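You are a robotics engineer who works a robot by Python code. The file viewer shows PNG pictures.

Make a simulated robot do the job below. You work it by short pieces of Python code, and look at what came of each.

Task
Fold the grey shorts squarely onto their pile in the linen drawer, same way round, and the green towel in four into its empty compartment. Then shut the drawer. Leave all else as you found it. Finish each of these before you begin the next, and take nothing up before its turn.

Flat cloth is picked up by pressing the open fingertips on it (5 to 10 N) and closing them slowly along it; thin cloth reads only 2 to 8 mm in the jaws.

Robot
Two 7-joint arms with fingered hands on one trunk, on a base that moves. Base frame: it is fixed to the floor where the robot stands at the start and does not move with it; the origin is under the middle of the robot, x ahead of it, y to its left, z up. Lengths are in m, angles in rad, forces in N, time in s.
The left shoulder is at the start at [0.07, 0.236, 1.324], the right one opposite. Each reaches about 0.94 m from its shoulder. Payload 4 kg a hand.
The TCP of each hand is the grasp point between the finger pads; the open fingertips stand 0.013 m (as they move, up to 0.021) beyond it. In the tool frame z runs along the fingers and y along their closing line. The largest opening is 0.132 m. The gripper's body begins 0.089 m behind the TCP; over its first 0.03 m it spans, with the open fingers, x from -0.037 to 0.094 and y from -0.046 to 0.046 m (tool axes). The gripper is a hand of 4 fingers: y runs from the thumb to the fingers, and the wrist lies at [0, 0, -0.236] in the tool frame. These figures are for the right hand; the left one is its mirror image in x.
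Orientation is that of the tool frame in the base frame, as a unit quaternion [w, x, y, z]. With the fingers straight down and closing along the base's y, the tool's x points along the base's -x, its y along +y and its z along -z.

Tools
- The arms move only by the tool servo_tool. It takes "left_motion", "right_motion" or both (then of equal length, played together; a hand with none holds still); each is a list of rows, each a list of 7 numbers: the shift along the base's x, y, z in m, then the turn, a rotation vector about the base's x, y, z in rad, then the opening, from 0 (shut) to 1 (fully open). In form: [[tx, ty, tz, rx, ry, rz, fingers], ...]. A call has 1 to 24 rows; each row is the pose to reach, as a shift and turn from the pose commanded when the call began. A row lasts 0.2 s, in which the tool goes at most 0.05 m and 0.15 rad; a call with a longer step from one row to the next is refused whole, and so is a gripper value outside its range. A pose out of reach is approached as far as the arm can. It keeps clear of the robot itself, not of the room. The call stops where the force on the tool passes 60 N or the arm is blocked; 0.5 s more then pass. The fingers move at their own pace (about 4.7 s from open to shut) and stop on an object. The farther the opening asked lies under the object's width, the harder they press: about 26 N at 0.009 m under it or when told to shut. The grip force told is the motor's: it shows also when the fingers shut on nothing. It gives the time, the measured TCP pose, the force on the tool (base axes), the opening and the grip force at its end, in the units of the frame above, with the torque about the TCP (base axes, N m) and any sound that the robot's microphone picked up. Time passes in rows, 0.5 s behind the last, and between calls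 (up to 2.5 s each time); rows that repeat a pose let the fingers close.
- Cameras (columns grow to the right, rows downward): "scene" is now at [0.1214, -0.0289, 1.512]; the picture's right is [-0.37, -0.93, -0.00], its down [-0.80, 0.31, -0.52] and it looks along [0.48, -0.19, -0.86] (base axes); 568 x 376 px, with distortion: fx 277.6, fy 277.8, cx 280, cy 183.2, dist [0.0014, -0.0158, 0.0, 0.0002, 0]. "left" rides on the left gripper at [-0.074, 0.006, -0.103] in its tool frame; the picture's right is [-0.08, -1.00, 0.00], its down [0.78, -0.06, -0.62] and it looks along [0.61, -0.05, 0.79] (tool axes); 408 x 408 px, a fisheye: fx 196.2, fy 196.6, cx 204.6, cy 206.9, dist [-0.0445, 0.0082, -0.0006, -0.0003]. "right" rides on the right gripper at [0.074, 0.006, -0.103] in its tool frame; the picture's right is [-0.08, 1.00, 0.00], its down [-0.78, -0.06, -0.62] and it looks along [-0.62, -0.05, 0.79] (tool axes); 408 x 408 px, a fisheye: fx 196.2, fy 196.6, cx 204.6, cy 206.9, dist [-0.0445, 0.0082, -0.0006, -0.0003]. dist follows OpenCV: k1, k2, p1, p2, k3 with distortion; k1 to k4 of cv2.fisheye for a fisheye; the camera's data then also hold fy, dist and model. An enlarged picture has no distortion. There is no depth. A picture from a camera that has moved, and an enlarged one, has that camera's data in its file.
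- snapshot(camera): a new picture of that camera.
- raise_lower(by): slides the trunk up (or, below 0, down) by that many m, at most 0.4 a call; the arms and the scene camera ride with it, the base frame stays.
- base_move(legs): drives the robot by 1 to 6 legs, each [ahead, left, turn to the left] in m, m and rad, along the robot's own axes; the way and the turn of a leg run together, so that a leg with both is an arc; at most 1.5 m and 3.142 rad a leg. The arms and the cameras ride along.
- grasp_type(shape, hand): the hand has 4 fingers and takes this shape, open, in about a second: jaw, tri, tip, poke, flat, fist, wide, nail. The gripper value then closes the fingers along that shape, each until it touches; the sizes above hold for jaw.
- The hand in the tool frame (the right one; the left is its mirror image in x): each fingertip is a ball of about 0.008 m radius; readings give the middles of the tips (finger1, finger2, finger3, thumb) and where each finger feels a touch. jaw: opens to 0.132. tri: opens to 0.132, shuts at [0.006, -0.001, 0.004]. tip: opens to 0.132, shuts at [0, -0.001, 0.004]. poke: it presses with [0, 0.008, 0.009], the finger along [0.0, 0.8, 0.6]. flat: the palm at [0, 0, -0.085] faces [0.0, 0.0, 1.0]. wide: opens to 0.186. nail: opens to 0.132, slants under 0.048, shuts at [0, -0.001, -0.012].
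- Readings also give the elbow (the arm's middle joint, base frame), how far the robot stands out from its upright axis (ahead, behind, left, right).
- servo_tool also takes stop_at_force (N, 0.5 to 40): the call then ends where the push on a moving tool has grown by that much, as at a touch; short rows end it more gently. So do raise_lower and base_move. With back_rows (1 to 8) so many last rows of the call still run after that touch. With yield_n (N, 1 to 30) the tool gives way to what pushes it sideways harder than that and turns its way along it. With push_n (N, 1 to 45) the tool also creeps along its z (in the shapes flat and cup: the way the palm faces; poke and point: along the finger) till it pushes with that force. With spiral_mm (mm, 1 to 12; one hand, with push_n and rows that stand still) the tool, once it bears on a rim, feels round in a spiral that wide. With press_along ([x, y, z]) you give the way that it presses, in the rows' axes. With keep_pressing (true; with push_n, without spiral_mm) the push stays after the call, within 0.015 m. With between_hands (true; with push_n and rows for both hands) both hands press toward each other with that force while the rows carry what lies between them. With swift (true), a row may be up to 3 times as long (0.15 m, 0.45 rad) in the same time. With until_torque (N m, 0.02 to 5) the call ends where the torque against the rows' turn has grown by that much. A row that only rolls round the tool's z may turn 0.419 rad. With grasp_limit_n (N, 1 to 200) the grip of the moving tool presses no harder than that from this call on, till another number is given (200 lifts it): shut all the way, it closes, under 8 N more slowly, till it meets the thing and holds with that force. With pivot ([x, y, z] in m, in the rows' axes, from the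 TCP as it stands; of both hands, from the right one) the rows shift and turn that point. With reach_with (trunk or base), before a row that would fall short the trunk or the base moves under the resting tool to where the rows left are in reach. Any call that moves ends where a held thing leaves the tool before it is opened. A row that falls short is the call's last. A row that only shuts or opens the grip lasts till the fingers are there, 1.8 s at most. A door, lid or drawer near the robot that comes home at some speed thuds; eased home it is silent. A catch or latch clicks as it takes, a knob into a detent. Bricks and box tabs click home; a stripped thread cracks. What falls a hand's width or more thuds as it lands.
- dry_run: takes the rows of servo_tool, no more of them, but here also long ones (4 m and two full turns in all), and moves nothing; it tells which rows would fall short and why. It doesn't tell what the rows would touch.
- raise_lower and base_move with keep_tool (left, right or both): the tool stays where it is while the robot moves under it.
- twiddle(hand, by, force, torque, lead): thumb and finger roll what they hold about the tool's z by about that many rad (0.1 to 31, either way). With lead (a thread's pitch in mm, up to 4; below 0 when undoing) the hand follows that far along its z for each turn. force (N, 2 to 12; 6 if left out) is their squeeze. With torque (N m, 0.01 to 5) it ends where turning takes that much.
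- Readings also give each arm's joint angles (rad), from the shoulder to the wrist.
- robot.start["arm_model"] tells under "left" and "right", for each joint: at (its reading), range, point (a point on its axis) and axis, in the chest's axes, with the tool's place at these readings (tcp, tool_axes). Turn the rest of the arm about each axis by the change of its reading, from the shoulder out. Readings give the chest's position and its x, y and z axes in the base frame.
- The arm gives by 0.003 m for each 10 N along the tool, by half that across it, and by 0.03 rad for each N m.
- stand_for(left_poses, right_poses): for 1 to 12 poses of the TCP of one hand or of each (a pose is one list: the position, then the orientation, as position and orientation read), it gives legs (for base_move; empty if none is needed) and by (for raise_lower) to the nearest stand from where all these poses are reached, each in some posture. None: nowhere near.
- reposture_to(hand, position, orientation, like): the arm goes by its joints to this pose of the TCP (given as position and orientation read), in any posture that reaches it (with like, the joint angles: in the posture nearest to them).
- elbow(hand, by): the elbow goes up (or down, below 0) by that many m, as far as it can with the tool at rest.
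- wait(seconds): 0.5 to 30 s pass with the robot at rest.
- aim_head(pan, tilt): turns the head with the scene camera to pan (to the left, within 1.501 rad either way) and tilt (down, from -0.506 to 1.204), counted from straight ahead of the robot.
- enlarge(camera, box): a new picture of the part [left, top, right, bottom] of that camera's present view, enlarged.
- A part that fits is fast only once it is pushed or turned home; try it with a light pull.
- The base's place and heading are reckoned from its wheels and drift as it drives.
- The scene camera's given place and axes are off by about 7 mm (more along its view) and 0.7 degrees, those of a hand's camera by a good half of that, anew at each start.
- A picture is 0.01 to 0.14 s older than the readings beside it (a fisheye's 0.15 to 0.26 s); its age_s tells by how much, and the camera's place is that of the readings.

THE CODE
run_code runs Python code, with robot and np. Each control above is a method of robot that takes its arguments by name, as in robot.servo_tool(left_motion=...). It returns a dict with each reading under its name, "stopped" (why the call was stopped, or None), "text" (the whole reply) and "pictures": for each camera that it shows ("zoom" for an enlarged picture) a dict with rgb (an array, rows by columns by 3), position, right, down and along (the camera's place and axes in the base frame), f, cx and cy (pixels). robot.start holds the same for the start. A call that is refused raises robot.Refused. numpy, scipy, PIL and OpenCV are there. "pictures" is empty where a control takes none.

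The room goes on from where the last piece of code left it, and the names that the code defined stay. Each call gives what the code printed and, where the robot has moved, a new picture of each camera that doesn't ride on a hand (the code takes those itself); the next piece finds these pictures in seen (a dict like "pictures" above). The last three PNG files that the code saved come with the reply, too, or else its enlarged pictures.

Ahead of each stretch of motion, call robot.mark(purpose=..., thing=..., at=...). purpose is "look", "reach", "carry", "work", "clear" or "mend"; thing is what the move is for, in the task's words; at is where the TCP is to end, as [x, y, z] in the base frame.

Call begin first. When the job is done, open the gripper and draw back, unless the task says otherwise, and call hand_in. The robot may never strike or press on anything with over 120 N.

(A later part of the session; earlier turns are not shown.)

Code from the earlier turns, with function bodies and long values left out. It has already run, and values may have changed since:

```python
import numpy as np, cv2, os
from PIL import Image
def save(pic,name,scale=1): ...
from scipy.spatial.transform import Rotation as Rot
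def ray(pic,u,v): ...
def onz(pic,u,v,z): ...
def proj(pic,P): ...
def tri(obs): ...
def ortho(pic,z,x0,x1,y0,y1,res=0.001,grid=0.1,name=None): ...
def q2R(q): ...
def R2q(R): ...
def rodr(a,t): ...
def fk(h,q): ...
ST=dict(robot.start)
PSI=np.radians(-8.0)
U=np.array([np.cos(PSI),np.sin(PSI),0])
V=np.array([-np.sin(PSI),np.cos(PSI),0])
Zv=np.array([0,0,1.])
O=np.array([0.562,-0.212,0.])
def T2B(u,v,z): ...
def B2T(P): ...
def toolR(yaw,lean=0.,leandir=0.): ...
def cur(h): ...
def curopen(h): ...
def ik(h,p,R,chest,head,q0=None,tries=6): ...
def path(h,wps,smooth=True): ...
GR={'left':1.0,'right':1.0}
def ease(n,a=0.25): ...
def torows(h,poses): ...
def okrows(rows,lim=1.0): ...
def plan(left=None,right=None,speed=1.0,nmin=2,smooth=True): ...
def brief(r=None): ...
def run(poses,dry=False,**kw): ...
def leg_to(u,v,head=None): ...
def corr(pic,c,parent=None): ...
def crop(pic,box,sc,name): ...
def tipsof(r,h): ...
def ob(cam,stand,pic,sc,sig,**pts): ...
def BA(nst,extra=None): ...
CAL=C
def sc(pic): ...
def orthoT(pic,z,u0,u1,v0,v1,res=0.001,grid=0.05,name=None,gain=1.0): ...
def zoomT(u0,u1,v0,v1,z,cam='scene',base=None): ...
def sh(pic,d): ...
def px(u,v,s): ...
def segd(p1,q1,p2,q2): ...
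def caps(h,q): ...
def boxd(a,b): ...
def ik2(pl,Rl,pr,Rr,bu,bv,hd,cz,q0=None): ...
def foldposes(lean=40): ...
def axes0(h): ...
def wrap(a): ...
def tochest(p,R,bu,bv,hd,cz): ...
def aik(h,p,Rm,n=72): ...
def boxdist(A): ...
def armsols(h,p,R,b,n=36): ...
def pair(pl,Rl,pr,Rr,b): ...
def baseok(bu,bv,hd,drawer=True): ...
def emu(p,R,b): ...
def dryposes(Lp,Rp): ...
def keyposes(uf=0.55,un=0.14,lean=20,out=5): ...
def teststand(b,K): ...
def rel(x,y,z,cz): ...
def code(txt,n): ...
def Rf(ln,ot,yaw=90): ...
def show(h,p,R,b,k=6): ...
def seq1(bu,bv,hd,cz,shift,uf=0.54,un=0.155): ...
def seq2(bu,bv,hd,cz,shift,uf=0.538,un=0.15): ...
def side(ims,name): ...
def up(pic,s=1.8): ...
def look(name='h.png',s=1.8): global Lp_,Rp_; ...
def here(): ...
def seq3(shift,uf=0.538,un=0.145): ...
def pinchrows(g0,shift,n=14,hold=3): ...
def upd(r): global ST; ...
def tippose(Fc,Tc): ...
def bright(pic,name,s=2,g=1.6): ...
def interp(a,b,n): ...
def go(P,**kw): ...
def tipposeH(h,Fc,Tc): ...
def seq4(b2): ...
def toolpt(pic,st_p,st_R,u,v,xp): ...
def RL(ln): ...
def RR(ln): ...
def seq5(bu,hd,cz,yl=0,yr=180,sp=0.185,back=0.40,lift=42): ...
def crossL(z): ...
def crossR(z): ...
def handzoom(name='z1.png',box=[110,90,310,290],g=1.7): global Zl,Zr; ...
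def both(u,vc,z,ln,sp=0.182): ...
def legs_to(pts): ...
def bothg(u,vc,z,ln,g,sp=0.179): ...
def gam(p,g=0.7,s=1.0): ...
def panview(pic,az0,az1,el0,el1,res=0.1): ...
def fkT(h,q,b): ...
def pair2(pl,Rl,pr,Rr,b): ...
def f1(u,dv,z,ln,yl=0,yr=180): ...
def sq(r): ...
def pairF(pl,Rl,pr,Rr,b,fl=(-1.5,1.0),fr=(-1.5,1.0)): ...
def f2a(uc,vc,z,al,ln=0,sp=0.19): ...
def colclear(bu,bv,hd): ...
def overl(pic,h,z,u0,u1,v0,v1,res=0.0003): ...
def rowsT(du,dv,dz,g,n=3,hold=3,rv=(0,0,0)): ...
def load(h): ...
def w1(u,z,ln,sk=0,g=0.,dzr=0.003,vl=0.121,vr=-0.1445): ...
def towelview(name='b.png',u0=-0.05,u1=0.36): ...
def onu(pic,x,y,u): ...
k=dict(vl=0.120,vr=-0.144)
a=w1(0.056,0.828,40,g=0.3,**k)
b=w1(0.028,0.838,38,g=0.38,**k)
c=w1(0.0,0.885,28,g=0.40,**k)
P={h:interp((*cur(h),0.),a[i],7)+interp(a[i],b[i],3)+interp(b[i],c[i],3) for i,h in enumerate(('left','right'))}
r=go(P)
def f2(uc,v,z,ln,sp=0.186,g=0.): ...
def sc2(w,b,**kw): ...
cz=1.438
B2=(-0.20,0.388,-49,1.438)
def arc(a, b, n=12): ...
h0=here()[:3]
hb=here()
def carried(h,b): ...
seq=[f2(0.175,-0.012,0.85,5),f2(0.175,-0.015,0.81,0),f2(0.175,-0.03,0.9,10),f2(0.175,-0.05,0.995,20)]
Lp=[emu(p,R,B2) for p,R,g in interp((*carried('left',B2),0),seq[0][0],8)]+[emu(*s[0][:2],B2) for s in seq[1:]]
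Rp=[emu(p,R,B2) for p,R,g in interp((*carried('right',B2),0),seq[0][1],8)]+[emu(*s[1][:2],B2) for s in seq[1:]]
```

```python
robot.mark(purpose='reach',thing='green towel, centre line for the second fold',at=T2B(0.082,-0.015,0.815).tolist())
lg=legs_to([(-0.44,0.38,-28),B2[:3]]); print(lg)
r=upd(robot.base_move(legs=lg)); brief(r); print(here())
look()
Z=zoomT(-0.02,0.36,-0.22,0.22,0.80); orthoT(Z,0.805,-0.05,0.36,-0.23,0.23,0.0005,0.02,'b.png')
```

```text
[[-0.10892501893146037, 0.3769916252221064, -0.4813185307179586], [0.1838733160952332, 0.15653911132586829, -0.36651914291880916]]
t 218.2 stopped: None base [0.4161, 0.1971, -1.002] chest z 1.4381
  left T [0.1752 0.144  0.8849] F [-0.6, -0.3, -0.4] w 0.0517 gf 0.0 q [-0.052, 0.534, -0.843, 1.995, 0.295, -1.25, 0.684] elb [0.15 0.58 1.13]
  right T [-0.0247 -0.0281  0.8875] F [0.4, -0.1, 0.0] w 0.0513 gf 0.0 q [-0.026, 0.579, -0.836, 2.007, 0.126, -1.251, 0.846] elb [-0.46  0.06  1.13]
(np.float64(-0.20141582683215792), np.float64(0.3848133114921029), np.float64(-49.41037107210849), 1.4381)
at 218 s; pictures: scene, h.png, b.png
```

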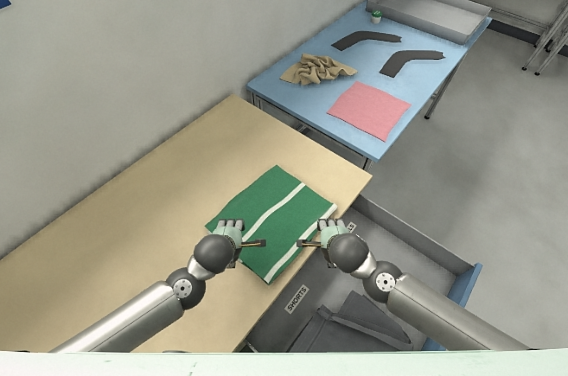

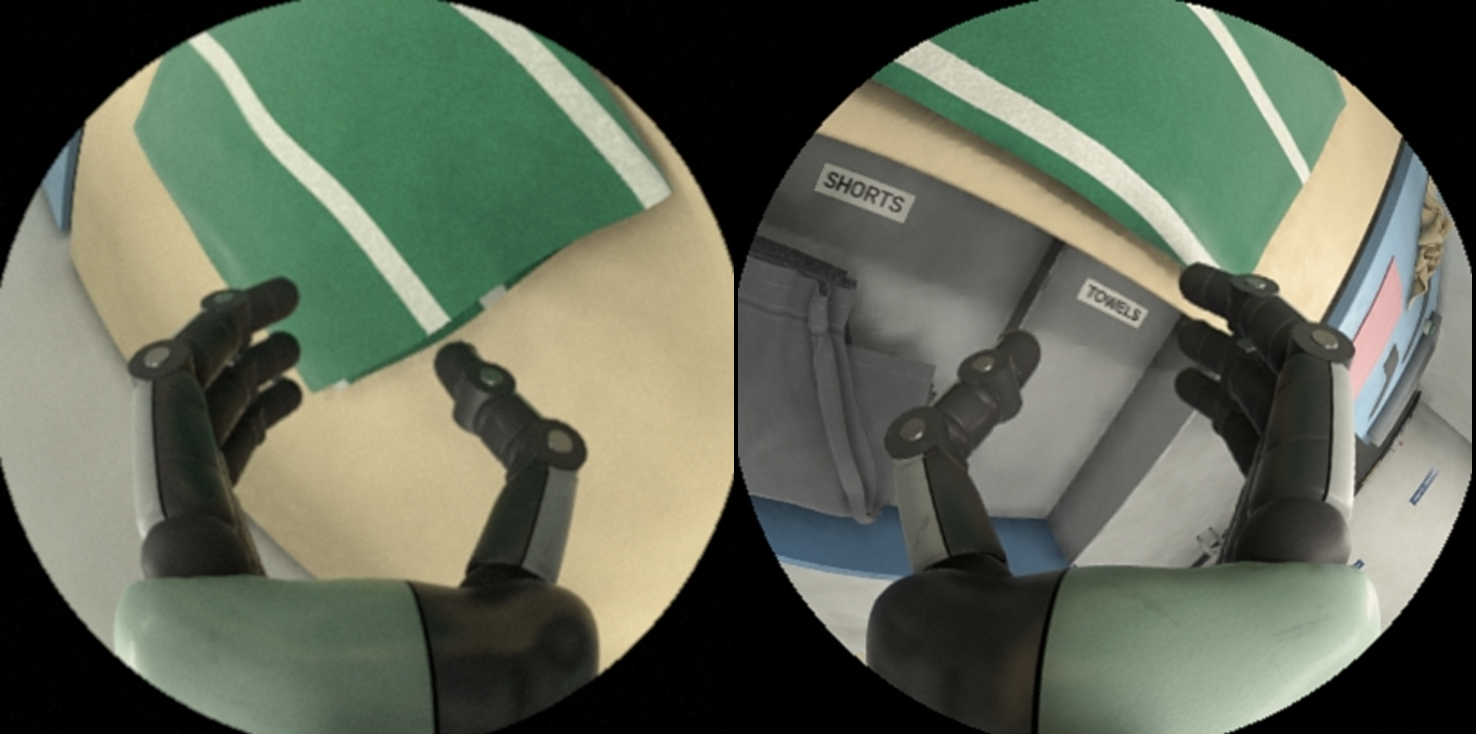

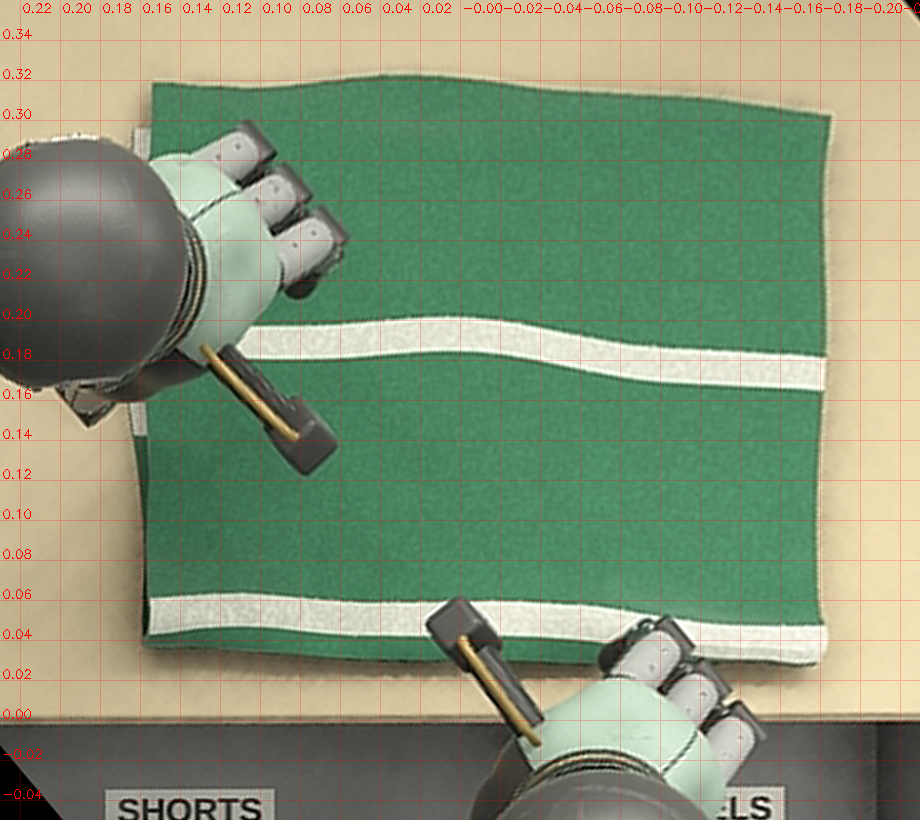

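```python
qL=(0.272,-0.0165); qR=(0.083,-0.015); G2=0.48
P=plan(left=[(T2B(0.268,-0.005,0.858),toolR(-86,5,-90),G2),(T2B(*qL,0.828),toolR(-90,0,0),G2)],
       right=[(T2B(0.035,-0.02,0.885),toolR(20,14,-49),0.44),(T2B(0.079,-0.015,0.858),toolR(80,2,-49),G2),(T2B(*qR,0.831),toolR(90,0,0),G2)],speed=0.9)
d=run(P,dry=True)
if 'every row' in d['text']:
    r=go(P); brief(r); look()
    for h in ('left','right'): print(h,[B2T(t) for t in tipsof(ST,h)])
    F0={h:(np.array(ST[h+'_wrist_force']),np.array(ST[h+'_ft_torque'])) for h in ('left','right')}
    side([overl(Lp_,'left',0.807,0.19,0.34,-0.22,0.20,0.0005),overl(Rp_,'right',0.807,0.0,0.15,-0.22,0.20,0.0005)],'a.png')
```

```text
23 rows; dry: every row is in reach
left fingertips at the last pose, as now bent (base frame): [[0.801, -0.297, 0.823], [0.824, -0.3, 0.823], [0.847, -0.303, 0.823], [0.834, -0.232, 0.824]]
right fingertips at the last pose, as now bent (base frame): [[0.624, -0.201, 0.825], [0.647, -0.205, 0.826], [0.67, -0.208, 0.826], [0.637, -0.274, 0.827]]
t 223.3 stopped: None base [0.4161, 0.1971, -1.002] chest z 1.4384
  left T [ 0.272  -0.0168  0.828 ] F [-0.5, 0.0, -0.2] w 0.0619 gf 0.1 q [0.581, -0.059, -0.253, 0.806, -0.461, -1.356, -0.009] elb [0.14 0.3  1.17]
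  right T [ 0.0834 -0.0145  0.8308] F [-0.1, -0.4, 0.0] w 0.0616 gf 0.1 q [0.358, -0.019, -0.387, 1.183, -1.152, -1.443, -0.915] elb [-0.22  0.08  1.12]
  > left joints allow a turn about the tool's z of: [4.887, -2.094]
  > right joints allow a turn about the tool's z of: [3.665, -3.491]
left [array([ 0.2489, -0.0559,  0.8239]), array([ 0.2725, -0.0561,  0.8236]), array([ 0.2956, -0.0555,  0.8231]), array([0.2722, 0.0238, 0.8246])]
right [array([0.0605, 0.024 , 0.8261]), array([0.0839, 0.0246, 0.8253]), array([0.1062, 0.0242, 0.826 ]), array([ 0.0827, -0.0548,  0.8266])]
at 223 s; pictures: scene, h.png, a.png
```

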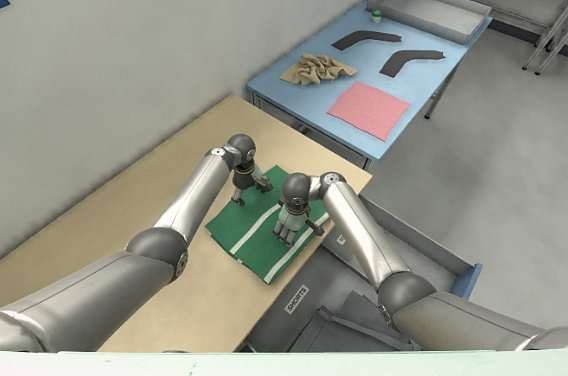

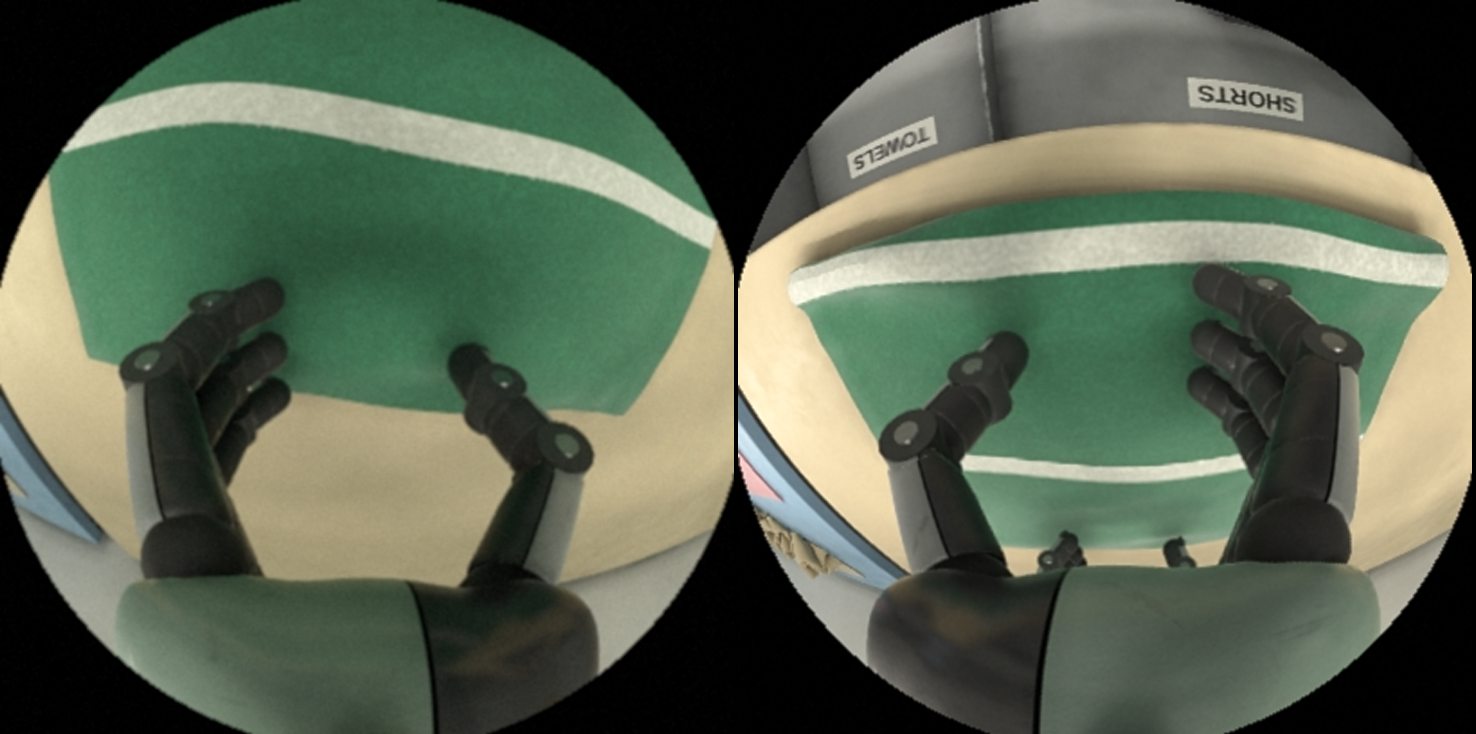

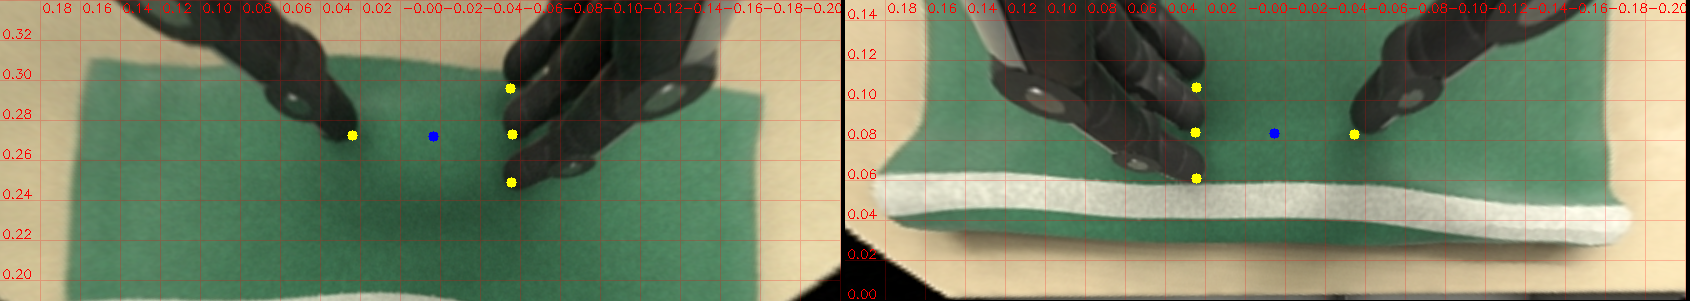

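```python
r=upd(robot.servo_tool(left_motion=rowsT(-0.005,0.001,-0.008,G2,2,5),right_motion=rowsT(0.0,-0.0005,-0.007,G2,2,5),push_n=8)); brief(r)
for h in ('left','right'): print(h,load(h),[round(float(B2T(t)[2]),4) for t in tipsof(ST,h)])
```

```text
t 225.2 stopped: None base [0.4161, 0.1971, -1.002] chest z 1.4384
  left T [ 0.2681 -0.0159  0.815 ] F [0.7, 1.7, 9.2] w 0.0627 gf 0.1 q [0.593, -0.059, -0.281, 0.747, -0.433, -1.302, -0.017] elb [0.14 0.3  1.17]
  right T [ 0.083  -0.0159  0.8179] F [-2.0, 0.1, 8.0] w 0.0627 gf 0.1 q [0.38, 0.009, -0.45, 1.136, -1.087, -1.374, -0.935] elb [-0.23  0.07  1.13]
  > left joints allow a turn about the tool's z of: [3.665, -1.92]
  > right joints allow a turn about the tool's z of: [3.142, -3.491]
left Fz 9.4  Fu 1.0 Fv 1.9 centre du -0.0060 dv 0.0045 [0.8109, 0.8106, 0.8095, 0.8105]
right Fz 8.0  Fu -2.0 Fv 0.2 centre du -0.0053 dv 0.0195 [0.8134, 0.8126, 0.8136, 0.8145]
at 225 s; pictures: scene
```

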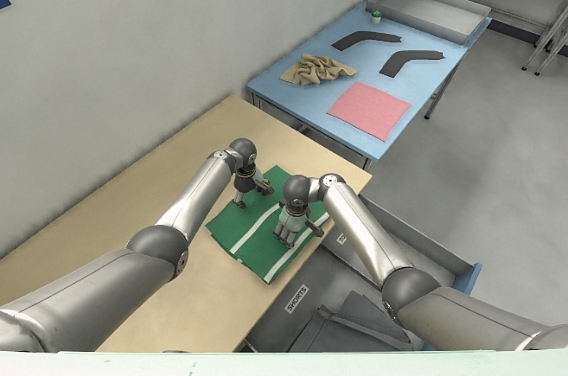

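```python
rl=[[0,0,0,0,0,0,G2]]+pinchrows(G2,[0,0,0],14,4)
tv=(U*0.015)
rr=[[0,0,0,*map(float,tv),G2]]+[[*x[:3],*map(float,tv),x[6]] for x in pinchrows(G2,[0,0,0],14,4)]
r=upd(robot.servo_tool(left_motion=rl,right_motion=rr,push_n=8,grasp_limit_n=14)); GR['left']=GR['right']=0.; brief(r)
for h in ('left','right'): print(h,load(h))
look()
Z=zoomT(-0.02,0.36,-0.22,0.22,0.80); orthoT(Z,0.805,-0.05,0.36,-0.23,0.23,0.0005,0.02,'b.png')
```

```text
t 231.2 stopped: None base [0.4161, 0.1971, -1.002] chest z 1.4384
  left T [ 0.2679 -0.0179  0.8136] F [-1.0, -0.4, 8.6] w 0.0148 gf 14.3 q [0.6, -0.063, -0.286, 0.731, -0.424, -1.293, -0.017] elb [0.14 0.3  1.17]
  right T [ 0.084  -0.0153  0.8168] F [0.8, 0.5, 8.2] w 0.0148 gf 14.2 q [0.382, 0.007, -0.442, 1.127, -1.093, -1.361, -0.939] elb [-0.22  0.07  1.13]
  > left joints allow a turn about the tool's z of: [3.665, -1.92]
  > right joints allow a turn about the tool's z of: [3.142, -3.491]
left Fz 8.8  Fu -0.4 Fv -0.5 centre du -0.0007 dv -0.0116
right Fz 8.2  Fu 0.8 Fv 1.0 centre du -0.0019 dv -0.0040
at 231 s; pictures: scene, h.png, b.png
```

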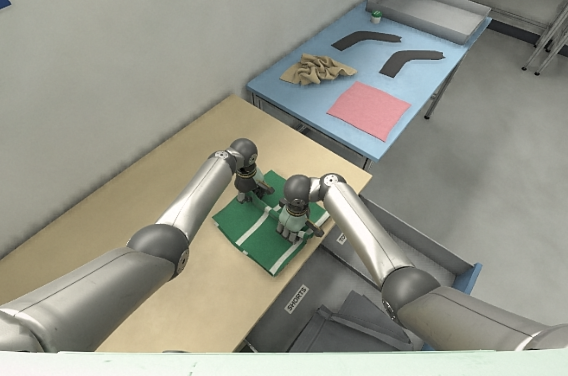

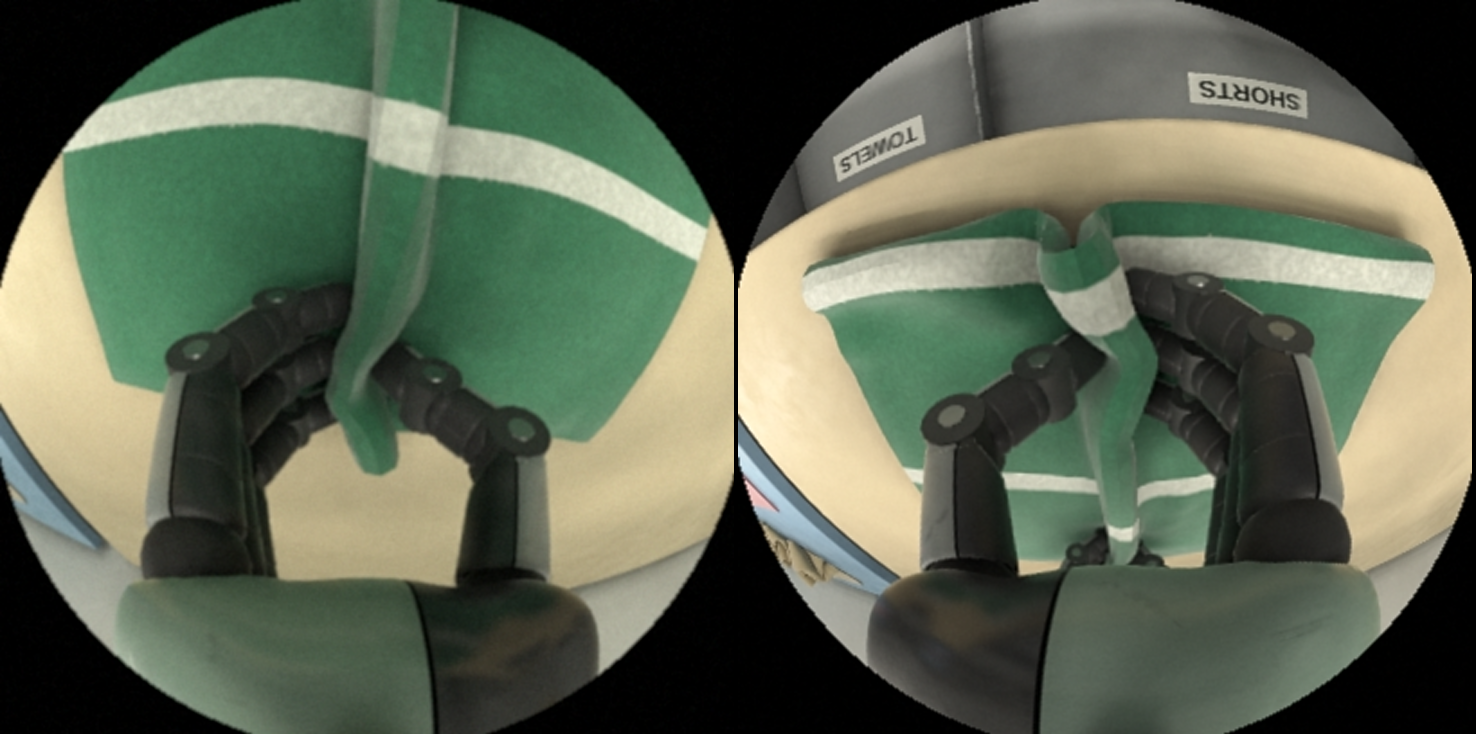

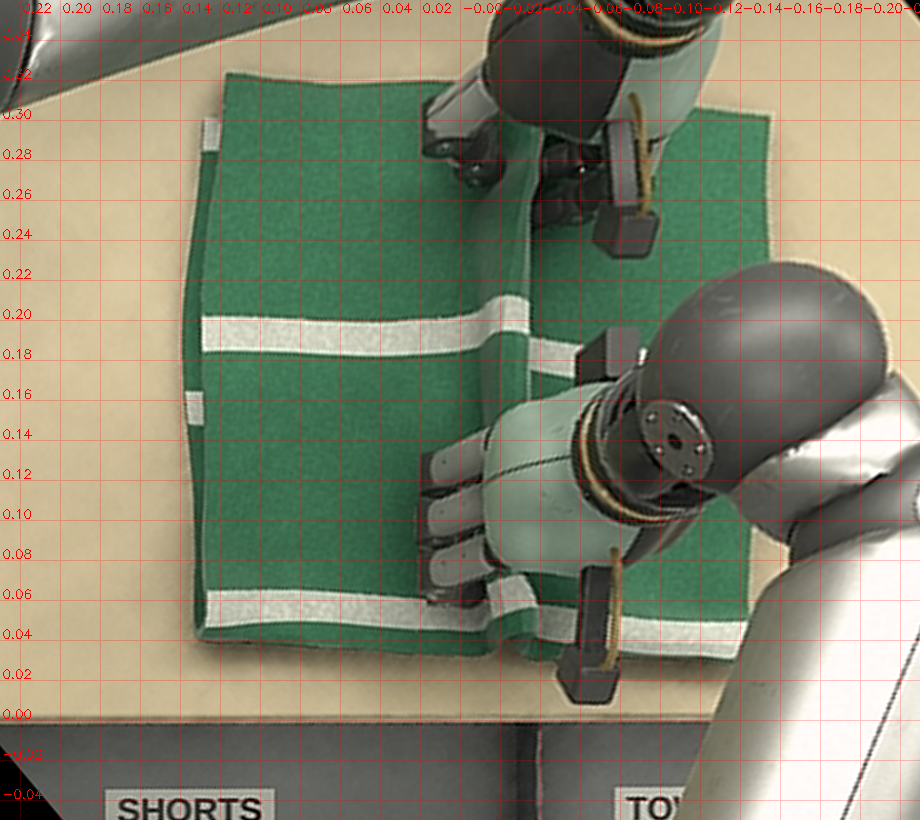

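```python
SP=0.183
def f2(uc,v,z,ln,sp=SP,g=0.,dzr=0.003): return (T2B(uc+sp/2,v,z),toolR(-90,ln,-90),g),(T2B(uc-sp/2,v,z+dzr),toolR(90,ln,-90),g)
hb=here()
lift=[f2(0.176,-0.018,0.88,4),f2(0.176,-0.03,0.95,16),f2(0.176,-0.06,0.99,30)]
lay=[(-0.22,0.96,50,1.438),(-0.23,0.87,60,1.32),(-0.26,0.81,60,1.32),(-0.21,0.765,50,1.32),(-0.145,0.71,30,1.32)]
for bb in [(-0.33,0.33,-68),(-0.40,0.33,-63),(-0.45,0.30,-57),(-0.50,0.26,-52),(-0.55,0.20,-49)]:
    cc=min(colclear(*p) for p in arc(hb[:3],bb,20))
    mid=(-0.42,0.385,-52); cc2=min(colclear(*p) for p in arc(hb[:3],mid,20)+arc(mid,bb,20))
    Lp=[w[0][:2] for w in lift]+[emu(*f2(-0.195,v,z,ln)[0][:2],(*bb,c)) for v,z,ln,c in lay]
    Rp=[w[1][:2] for w in lift]+[emu(*f2(-0.195,v,z,ln)[1][:2],(*bb,c)) for v,z,ln,c in lay]
    print(bb,'%.3f %.3f'%(cc,cc2),['%.2f'%sc2(f2(-0.195,v,z,ln),(*bb,c))[0] for v,z,ln,c in lay],dryposes(Lp,Rp))
```

```text
(-0.33, 0.33, -68) 0.036 0.046 ['0.29', '0.12', '0.19', '0.17', '0.29'] every row is in reach
(-0.4, 0.33, -63) 0.032 0.046 ['0.29', '0.23', '0.08', '0.15', '0.29'] every row is in reach
(-0.45, 0.3, -57) 0.021 0.046 ['0.29', '0.15', '-0.90', '-0.90', '0.29'] every row is in reach
(-0.5, 0.26, -52) 0.013 0.046 ['0.18', '0.06', '0.18', '0.29', '0.29'] every row is in reach
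(-0.55, 0.2, -49) 0.007 0.046 ['0.08', '-1.00', '0.11', '0.21', '0.29'] right hand would fall short: row 5 (row 5: joint 6 at its end (1 is at the shoulder); short by 0.011 m and 0.07 rad; another posture of the arm reaches the last pose; with reach_with the robot looks for a place from which the rows are in reach)
at 231 s; pictures: scene
```

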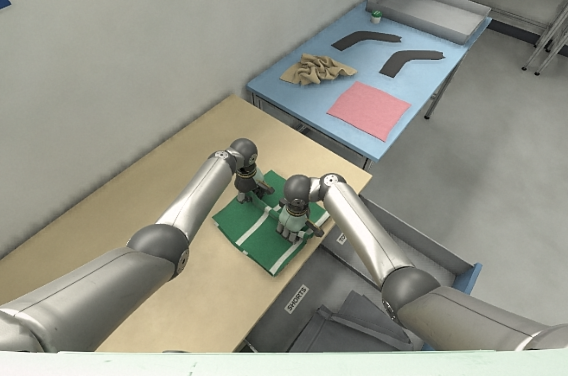

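```python
robot.mark(purpose='work',thing='green towel, second fold',at=lift[-1][1][0].tolist())
P=plan(left=[w[0] for w in lift],right=[w[1] for w in lift],speed=0.45)
r=go(P); brief(r); look()
uv=proj(corr(robot.snapshot(camera='scene')['pictures']['scene'],CAL['scene']),[T2B(0.176,-0.07,0.91)])[0]
Zh=corr(robot.enlarge(camera='scene',box=[int(uv[0]-110),int(uv[1]-85),int(uv[0]+110),int(uv[1]+75)])['pictures']['zoom'],CAL['scene']); Image.fromarray(gam(Zh,0.8,2)).save('c.png')
```

```text
t 234.9 stopped: None base [0.4161, 0.1971, -1.002] chest z 1.4381
  left T [ 0.2669 -0.0578  0.9847] F [-1.0, -0.3, -0.8] w 0.0084 gf 14.7 q [0.398, -0.094, 0.052, 1.447, -1.089, -1.307, 0.384] elb [0.11 0.34 1.13]
  right T [ 0.0841 -0.06    0.9897] F [0.7, -0.1, -0.3] w 0.0133 gf 14.0 q [0.311, -0.003, -0.539, 1.686, -1.04, -1.967, -0.93] elb [-0.23  0.09  1.12]
  > left joints allow a turn about the tool's z of: [5.061, -0.349]
  > right joints allow a turn about the tool's z of: [5.236, -2.094]
at 236 s; pictures: scene, h.png, c.png
```

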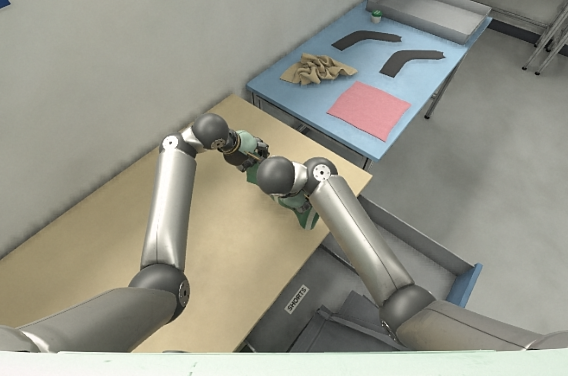

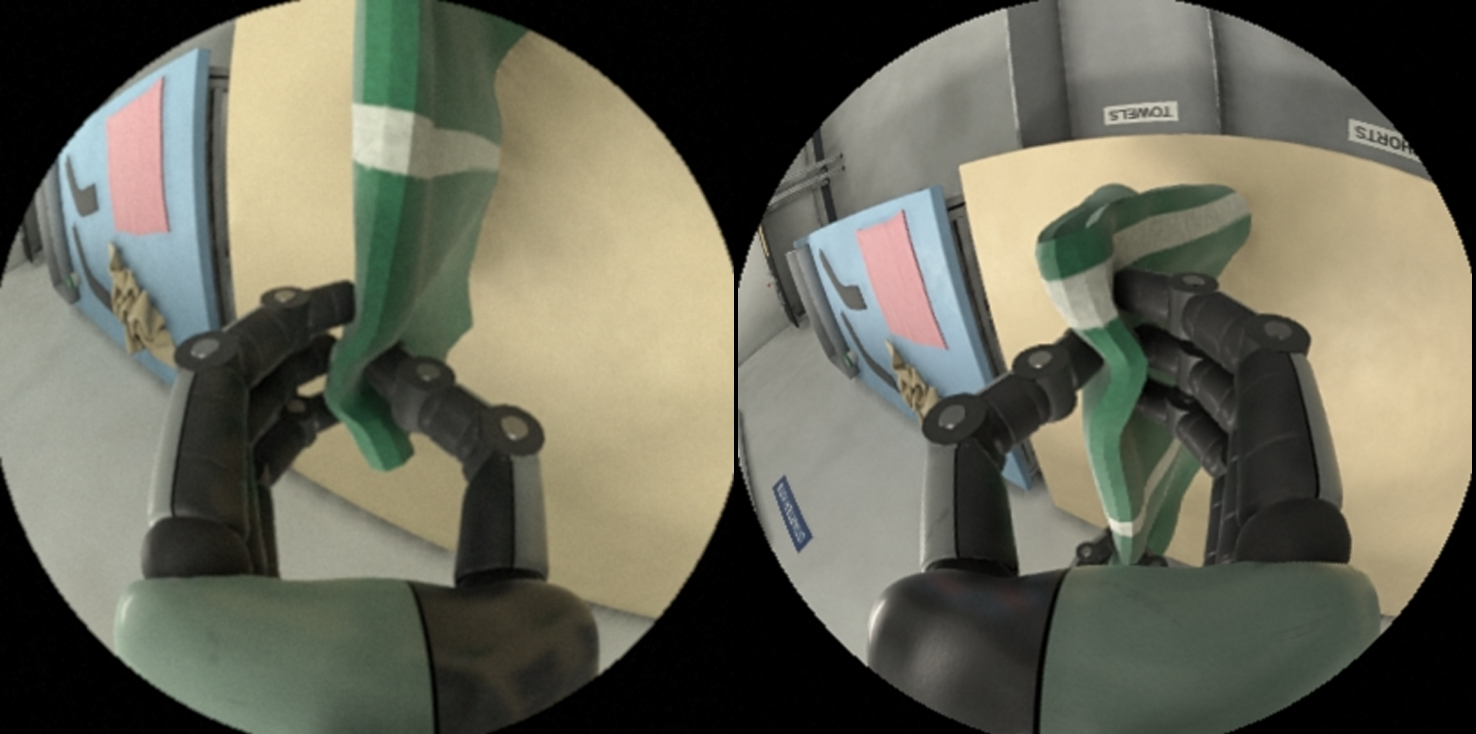

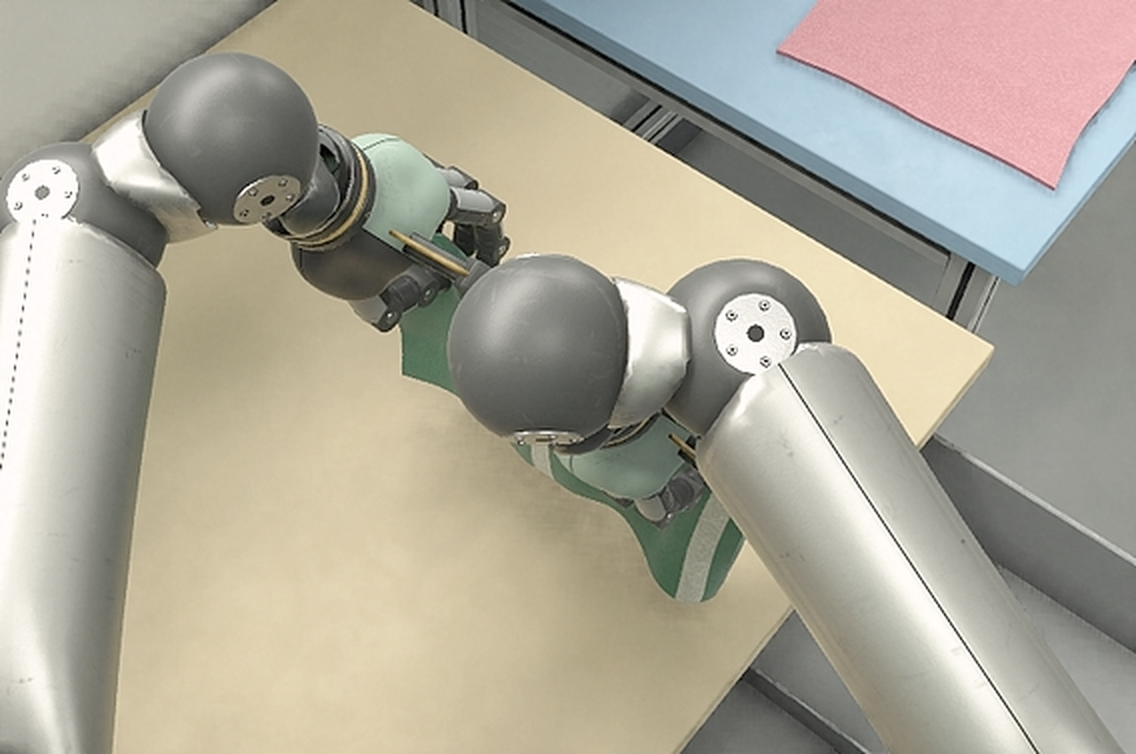

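```python
B3=(-0.38,0.34,-65)
print(min(colclear(*p) for p in arc(here()[:3],B3,20)))
robot.mark(purpose='carry',thing='green towel to its compartment',at=f2(-0.195,-0.145,0.71,30)[1][0].tolist())
r=upd(robot.base_move(legs=legs_to([B3]))); brief(r); print(here())
if not r['stopped']:
    w=f2(-0.195,-0.215,0.985,48)
    P=plan(left=[w[0]],right=[w[1]],speed=0.5); d=run(P,dry=True)
    if 'every row' in d['text']: r=go(P); brief(r)
look()
Z=zoomT(-0.46,0.04,-0.34,0.05,0.70); Image.fromarray(gam(Z,0.8,2)).save('c.png')
```

```text
0.0377239300829742
t 238.3 stopped: None base [0.2323, 0.1724, -1.271] chest z 1.4381
  left T [-0.048  -0.2109  0.985 ] F [-1.3, -0.5, -1.2] w 0.008 gf 14.6 q [0.396, -0.094, 0.051, 1.449, -1.087, -1.307, 0.386] elb [-0.1   0.21  1.13]
  right T [-0.2252 -0.1655  0.9894] F [0.8, -0.1, -0.2] w 0.0129 gf 14.5 q [0.311, -0.003, -0.538, 1.686, -1.042, -1.965, -0.932] elb [-0.49  0.06  1.12]
(np.float64(-0.3799895222731449), np.float64(0.334773674237726), np.float64(-64.82293576112762), 1.4381)
7 rows; dry: every row is in reach
left fingertips at the last pose, as now bent (base frame): [[0.406, -0.418, 0.991], [0.428, -0.426, 0.994], [0.451, -0.423, 0.989], [0.43, -0.407, 0.979]]
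right fingertips at the last pose, as now bent (base frame): [[0.227, -0.377, 0.978], [0.25, -0.378, 0.974], [0.273, -0.383, 0.978], [0.248, -0.392, 0.995]]
t 240.8 stopped: None base [0.2324, 0.1723, -1.269] chest z 1.4378
  left T [-0.1029 -0.2149  0.9848] F [-1.4, -0.2, -0.9] w 0.0076 gf 14.2 q [0.154, 0.15, -0.489, 1.726, -0.185, -0.941, 0.323] elb [-0.07  0.32  1.1 ]
  right T [-0.2858 -0.2149  0.9879] F [1.2, -0.2, 0.3] w 0.0129 gf 13.9 q [0.562, 0.468, -1.047, 1.845, -1.176, -1.7, -0.541] elb [-0.61 -0.05  1.17]
  > left joints allow a turn about the tool's z of: [5.411, -0.873]
  > right joints allow a turn about the tool's z of: [5.236, -2.618]
at 242 s; pictures: scene, h.png, c.png
```

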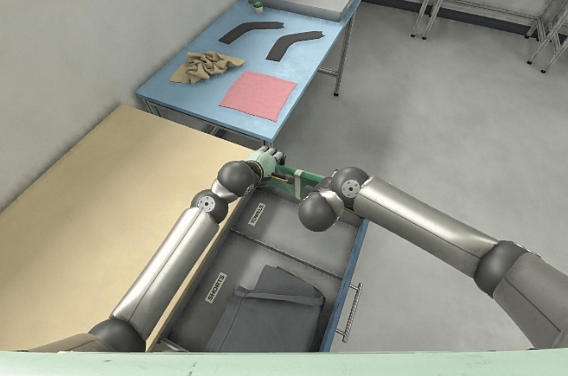

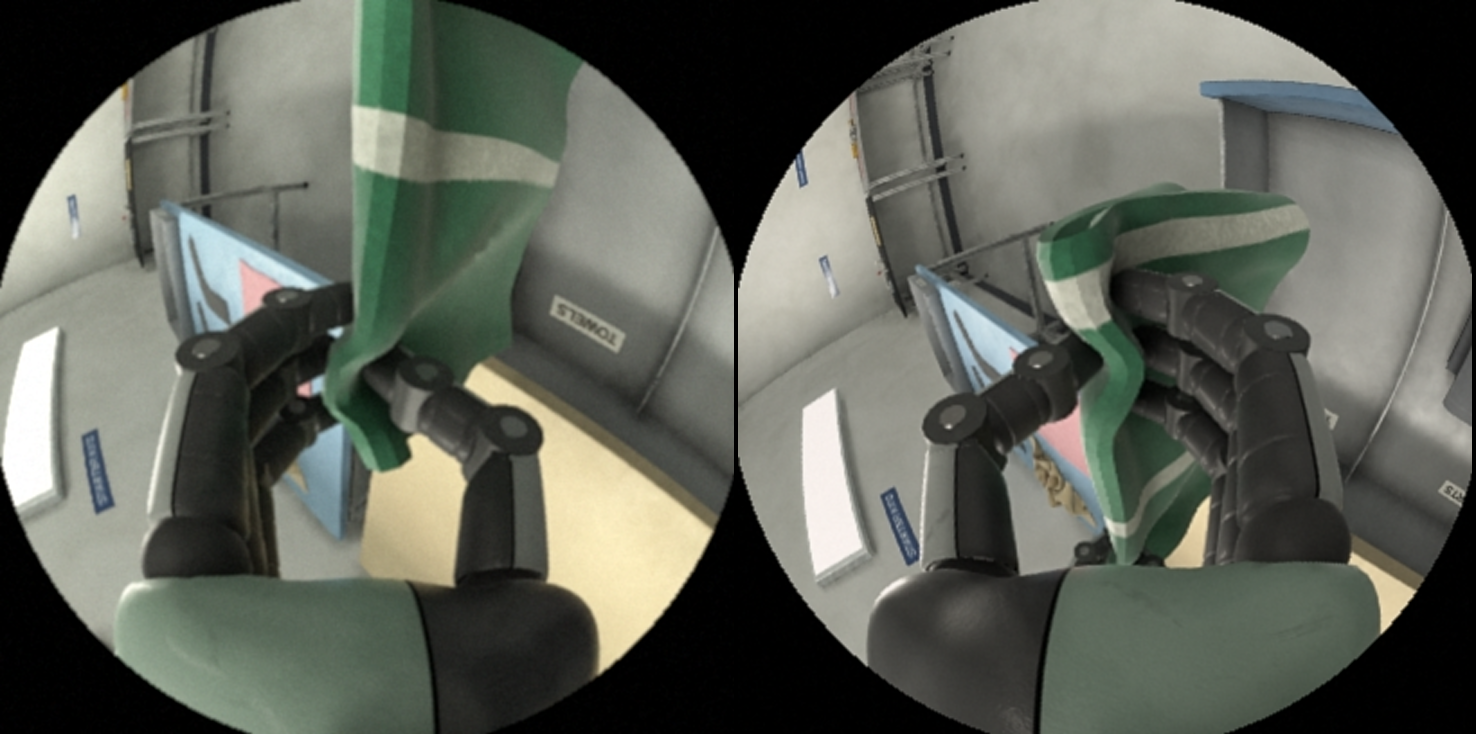

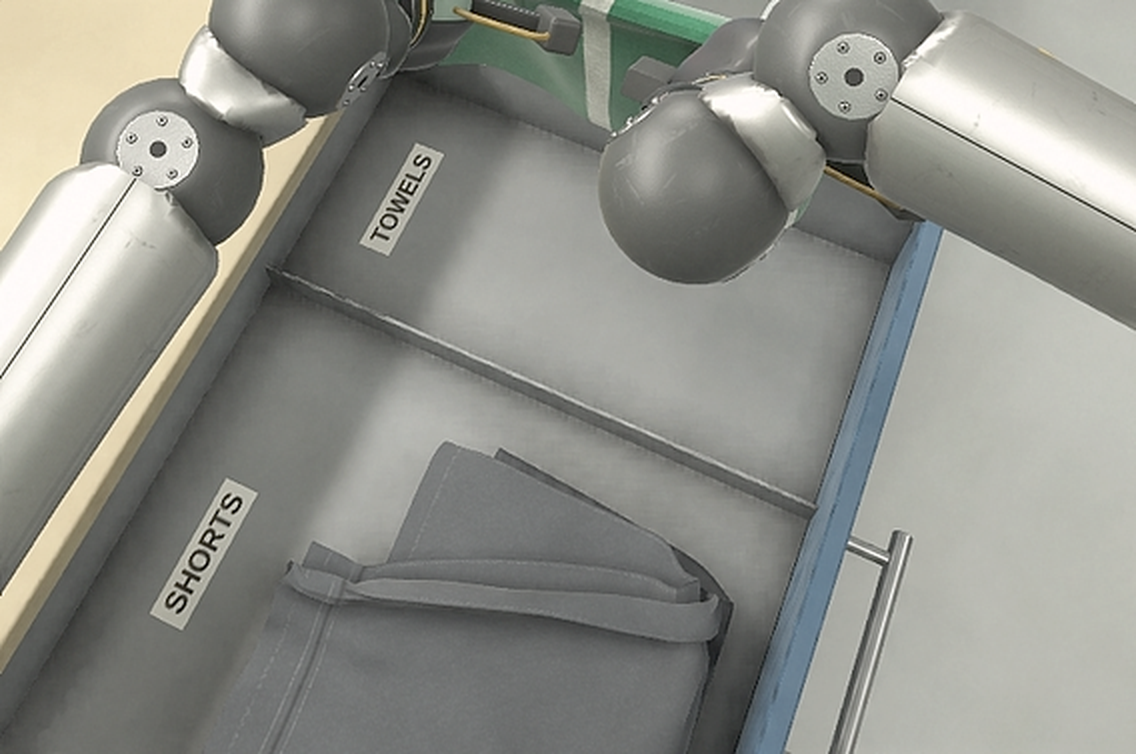

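```python
Zc=Z
for nm,c in (('wall foot far',(392,76)),('wall foot near',(890,263)),('divider foot far',(275,283)),('divider foot near',(808,520)),('label corner',(443,155))):
    print(nm,B2T(onz(Zc,*px(*c,2),0.655)))
for nm,c in (('divider top far',(268,268)),('divider top near',(816,505)),('divider top mid',(560,395))):
    print(nm,[B2T(onz(Zc,*px(*c,2),z)).round(3).tolist() for z in (0.68,0.69,0.70)])
print('bar end',B2T(onz(Zc,*px(903,534,2),0.701)))
side([orthoT(Lp_,0.655,-0.30,0.08,-0.36,0.02,0.0006,0.02,gain=1.4),orthoT(Rp_,0.655,-0.48,-0.10,-0.36,0.02,0.0006,0.02,gain=1.4)],'a.png')
print('towel stripe low',tri([(Zc,*px(600,124,2)),(Lp_,*px(556,176,1.8))])[1],B2T(tri([(Zc,*px(600,124,2)),(Lp_,*px(556,176,1.8))])[0]))
print('div far top',B2T(tri([(Zc,*px(268,268,2)),(Lp_,*px(639,410,1.8))])[0]),tri([(Zc,*px(268,268,2)),(Lp_,*px(639,410,1.8))])[1])
for nm,pic,c in (('far corner',Lp_,(511,340)),('fold corner left half',Rp_,(1305-738,225)),('fold corner right half',Rp_,(1175-738,186))):
    print(nm,[B2T(onz(pic,*px(*c,1.8),z)).round(3).tolist() for z in (0.83,0.845,0.86)])
print(B2T(np.array(Lp_['position'])),B2T(np.array(Rp_['position'])))
```

```text
wall foot far [ 0.0317 -0.2952  0.655 ]
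wall foot near [-0.4035 -0.3033  0.655 ]
divider foot far [ 0.0256 -0.088   0.655 ]
divider foot near [-0.4057 -0.0888  0.655 ]
label corner [-0.0425 -0.2442  0.655 ]
divider top far [[0.028, -0.088, 0.68], [0.024, -0.085, 0.69], [0.02, -0.082, 0.7]]
divider top near [[-0.406, -0.093, 0.68], [-0.405, -0.089, 0.69], [-0.404, -0.086, 0.7]]
divider top mid [[-0.215, -0.09, 0.68], [-0.216, -0.087, 0.69], [-0.217, -0.084, 0.7]]
bar end [-0.4619 -0.0918  0.701 ]
towel stripe low [0.0011, 0.0011] [-0.1869 -0.2051  0.8664]
div far top [ 0.0184 -0.0847  0.6816] [0.0083, 0.0083]
far corner [[-0.058, -0.218, 0.83], [-0.067, -0.213, 0.845], [-0.075, -0.207, 0.86]]
fold corner left half [[-0.312, -0.201, 0.83], [-0.316, -0.196, 0.845], [-0.319, -0.192, 0.86]]
fold corner right half [[-0.322, -0.308, 0.83], [-0.324, -0.297, 0.845], [-0.327, -0.285, 0.86]]
[-0.1844 -0.1383  1.0603] [-0.3597 -0.134   1.0556]
at 242 s; pictures: a.png
```

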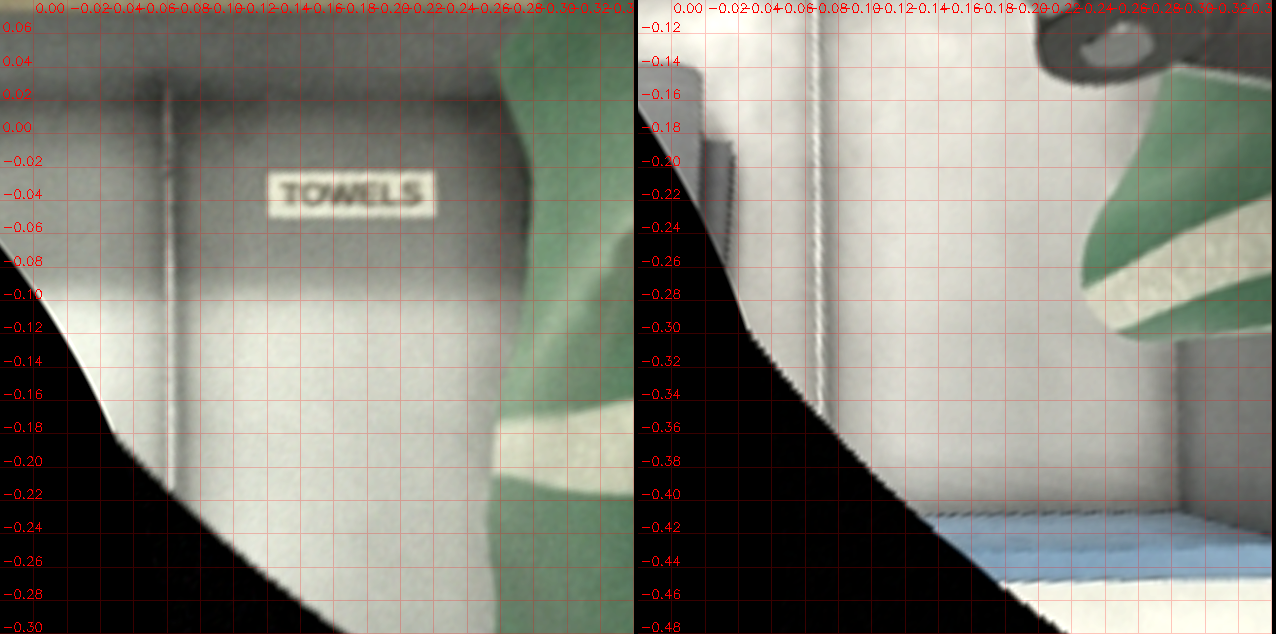

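```python
ZR=corr(robot.enlarge(camera='right',box=[150,70,340,230])['pictures']['zoom'],CAL['right'])
ZL=corr(robot.enlarge(camera='left',box=[170,20,340,270])['pictures']['zoom'],CAL['left'])
side([gam(ZL,0.7,1.8),gam(ZR,0.7,1.8)],'b.png')
def orthoU(pic,u,v0,v1,z0,z1,res=0.0004,grid=0.02,gain=1.3):
    vs=np.arange(v1,v0,-res); zs=np.arange(z1,z0,-res); Zz,Vv=np.meshgrid(zs,vs,indexing='ij')
    Pw=O+u*U+Vv.ravel()[:,None]*V+Zz.ravel()[:,None]*Zv; uv=proj(pic,Pw).astype(np.float32)
    im=cv2.remap(pic['rgb'],uv[:,0].reshape(Zz.shape),uv[:,1].reshape(Zz.shape),cv2.INTER_CUBIC); im=np.ascontiguousarray(np.clip(im*gain,0,255).astype(np.uint8)); ov=im.copy()
    for g in np.arange(np.ceil(z0/grid)*grid,z1,grid):
        k=int((z1-g)/res); cv2.line(ov,(0,k),(im.shape[1],k),(255,0,0),1); cv2.putText(im,'%.2f'%g,(2,k-2),0,0.4,(255,0,0),1)
    for g in np.arange(np.ceil(v0/grid)*grid,v1,grid):
        k=int((v1-g)/res); cv2.line(ov,(k,0),(k,im.shape[0]),(255,0,0),1); cv2.putText(im,'%.2f'%g,(k+2,12),0,0.38,(255,0,0),1)
    return cv2.addWeighted(ov,0.25,im,0.75,0)
uv=proj(corr(robot.snapshot(camera='scene')['pictures']['scene'],CAL['scene']),[T2B(-0.195,-0.22,0.92)])[0]
Zh=corr(robot.enlarge(camera='scene',box=[int(uv[0]-80),int(uv[1]-55),int(uv[0]+80),int(uv[1]+55)])['pictures']['zoom'],CAL['scene']); Image.fromarray(gam(Zh,0.8,2)).save('c.png')
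```

```text
at 242 s; pictures: b.png, c.png
```

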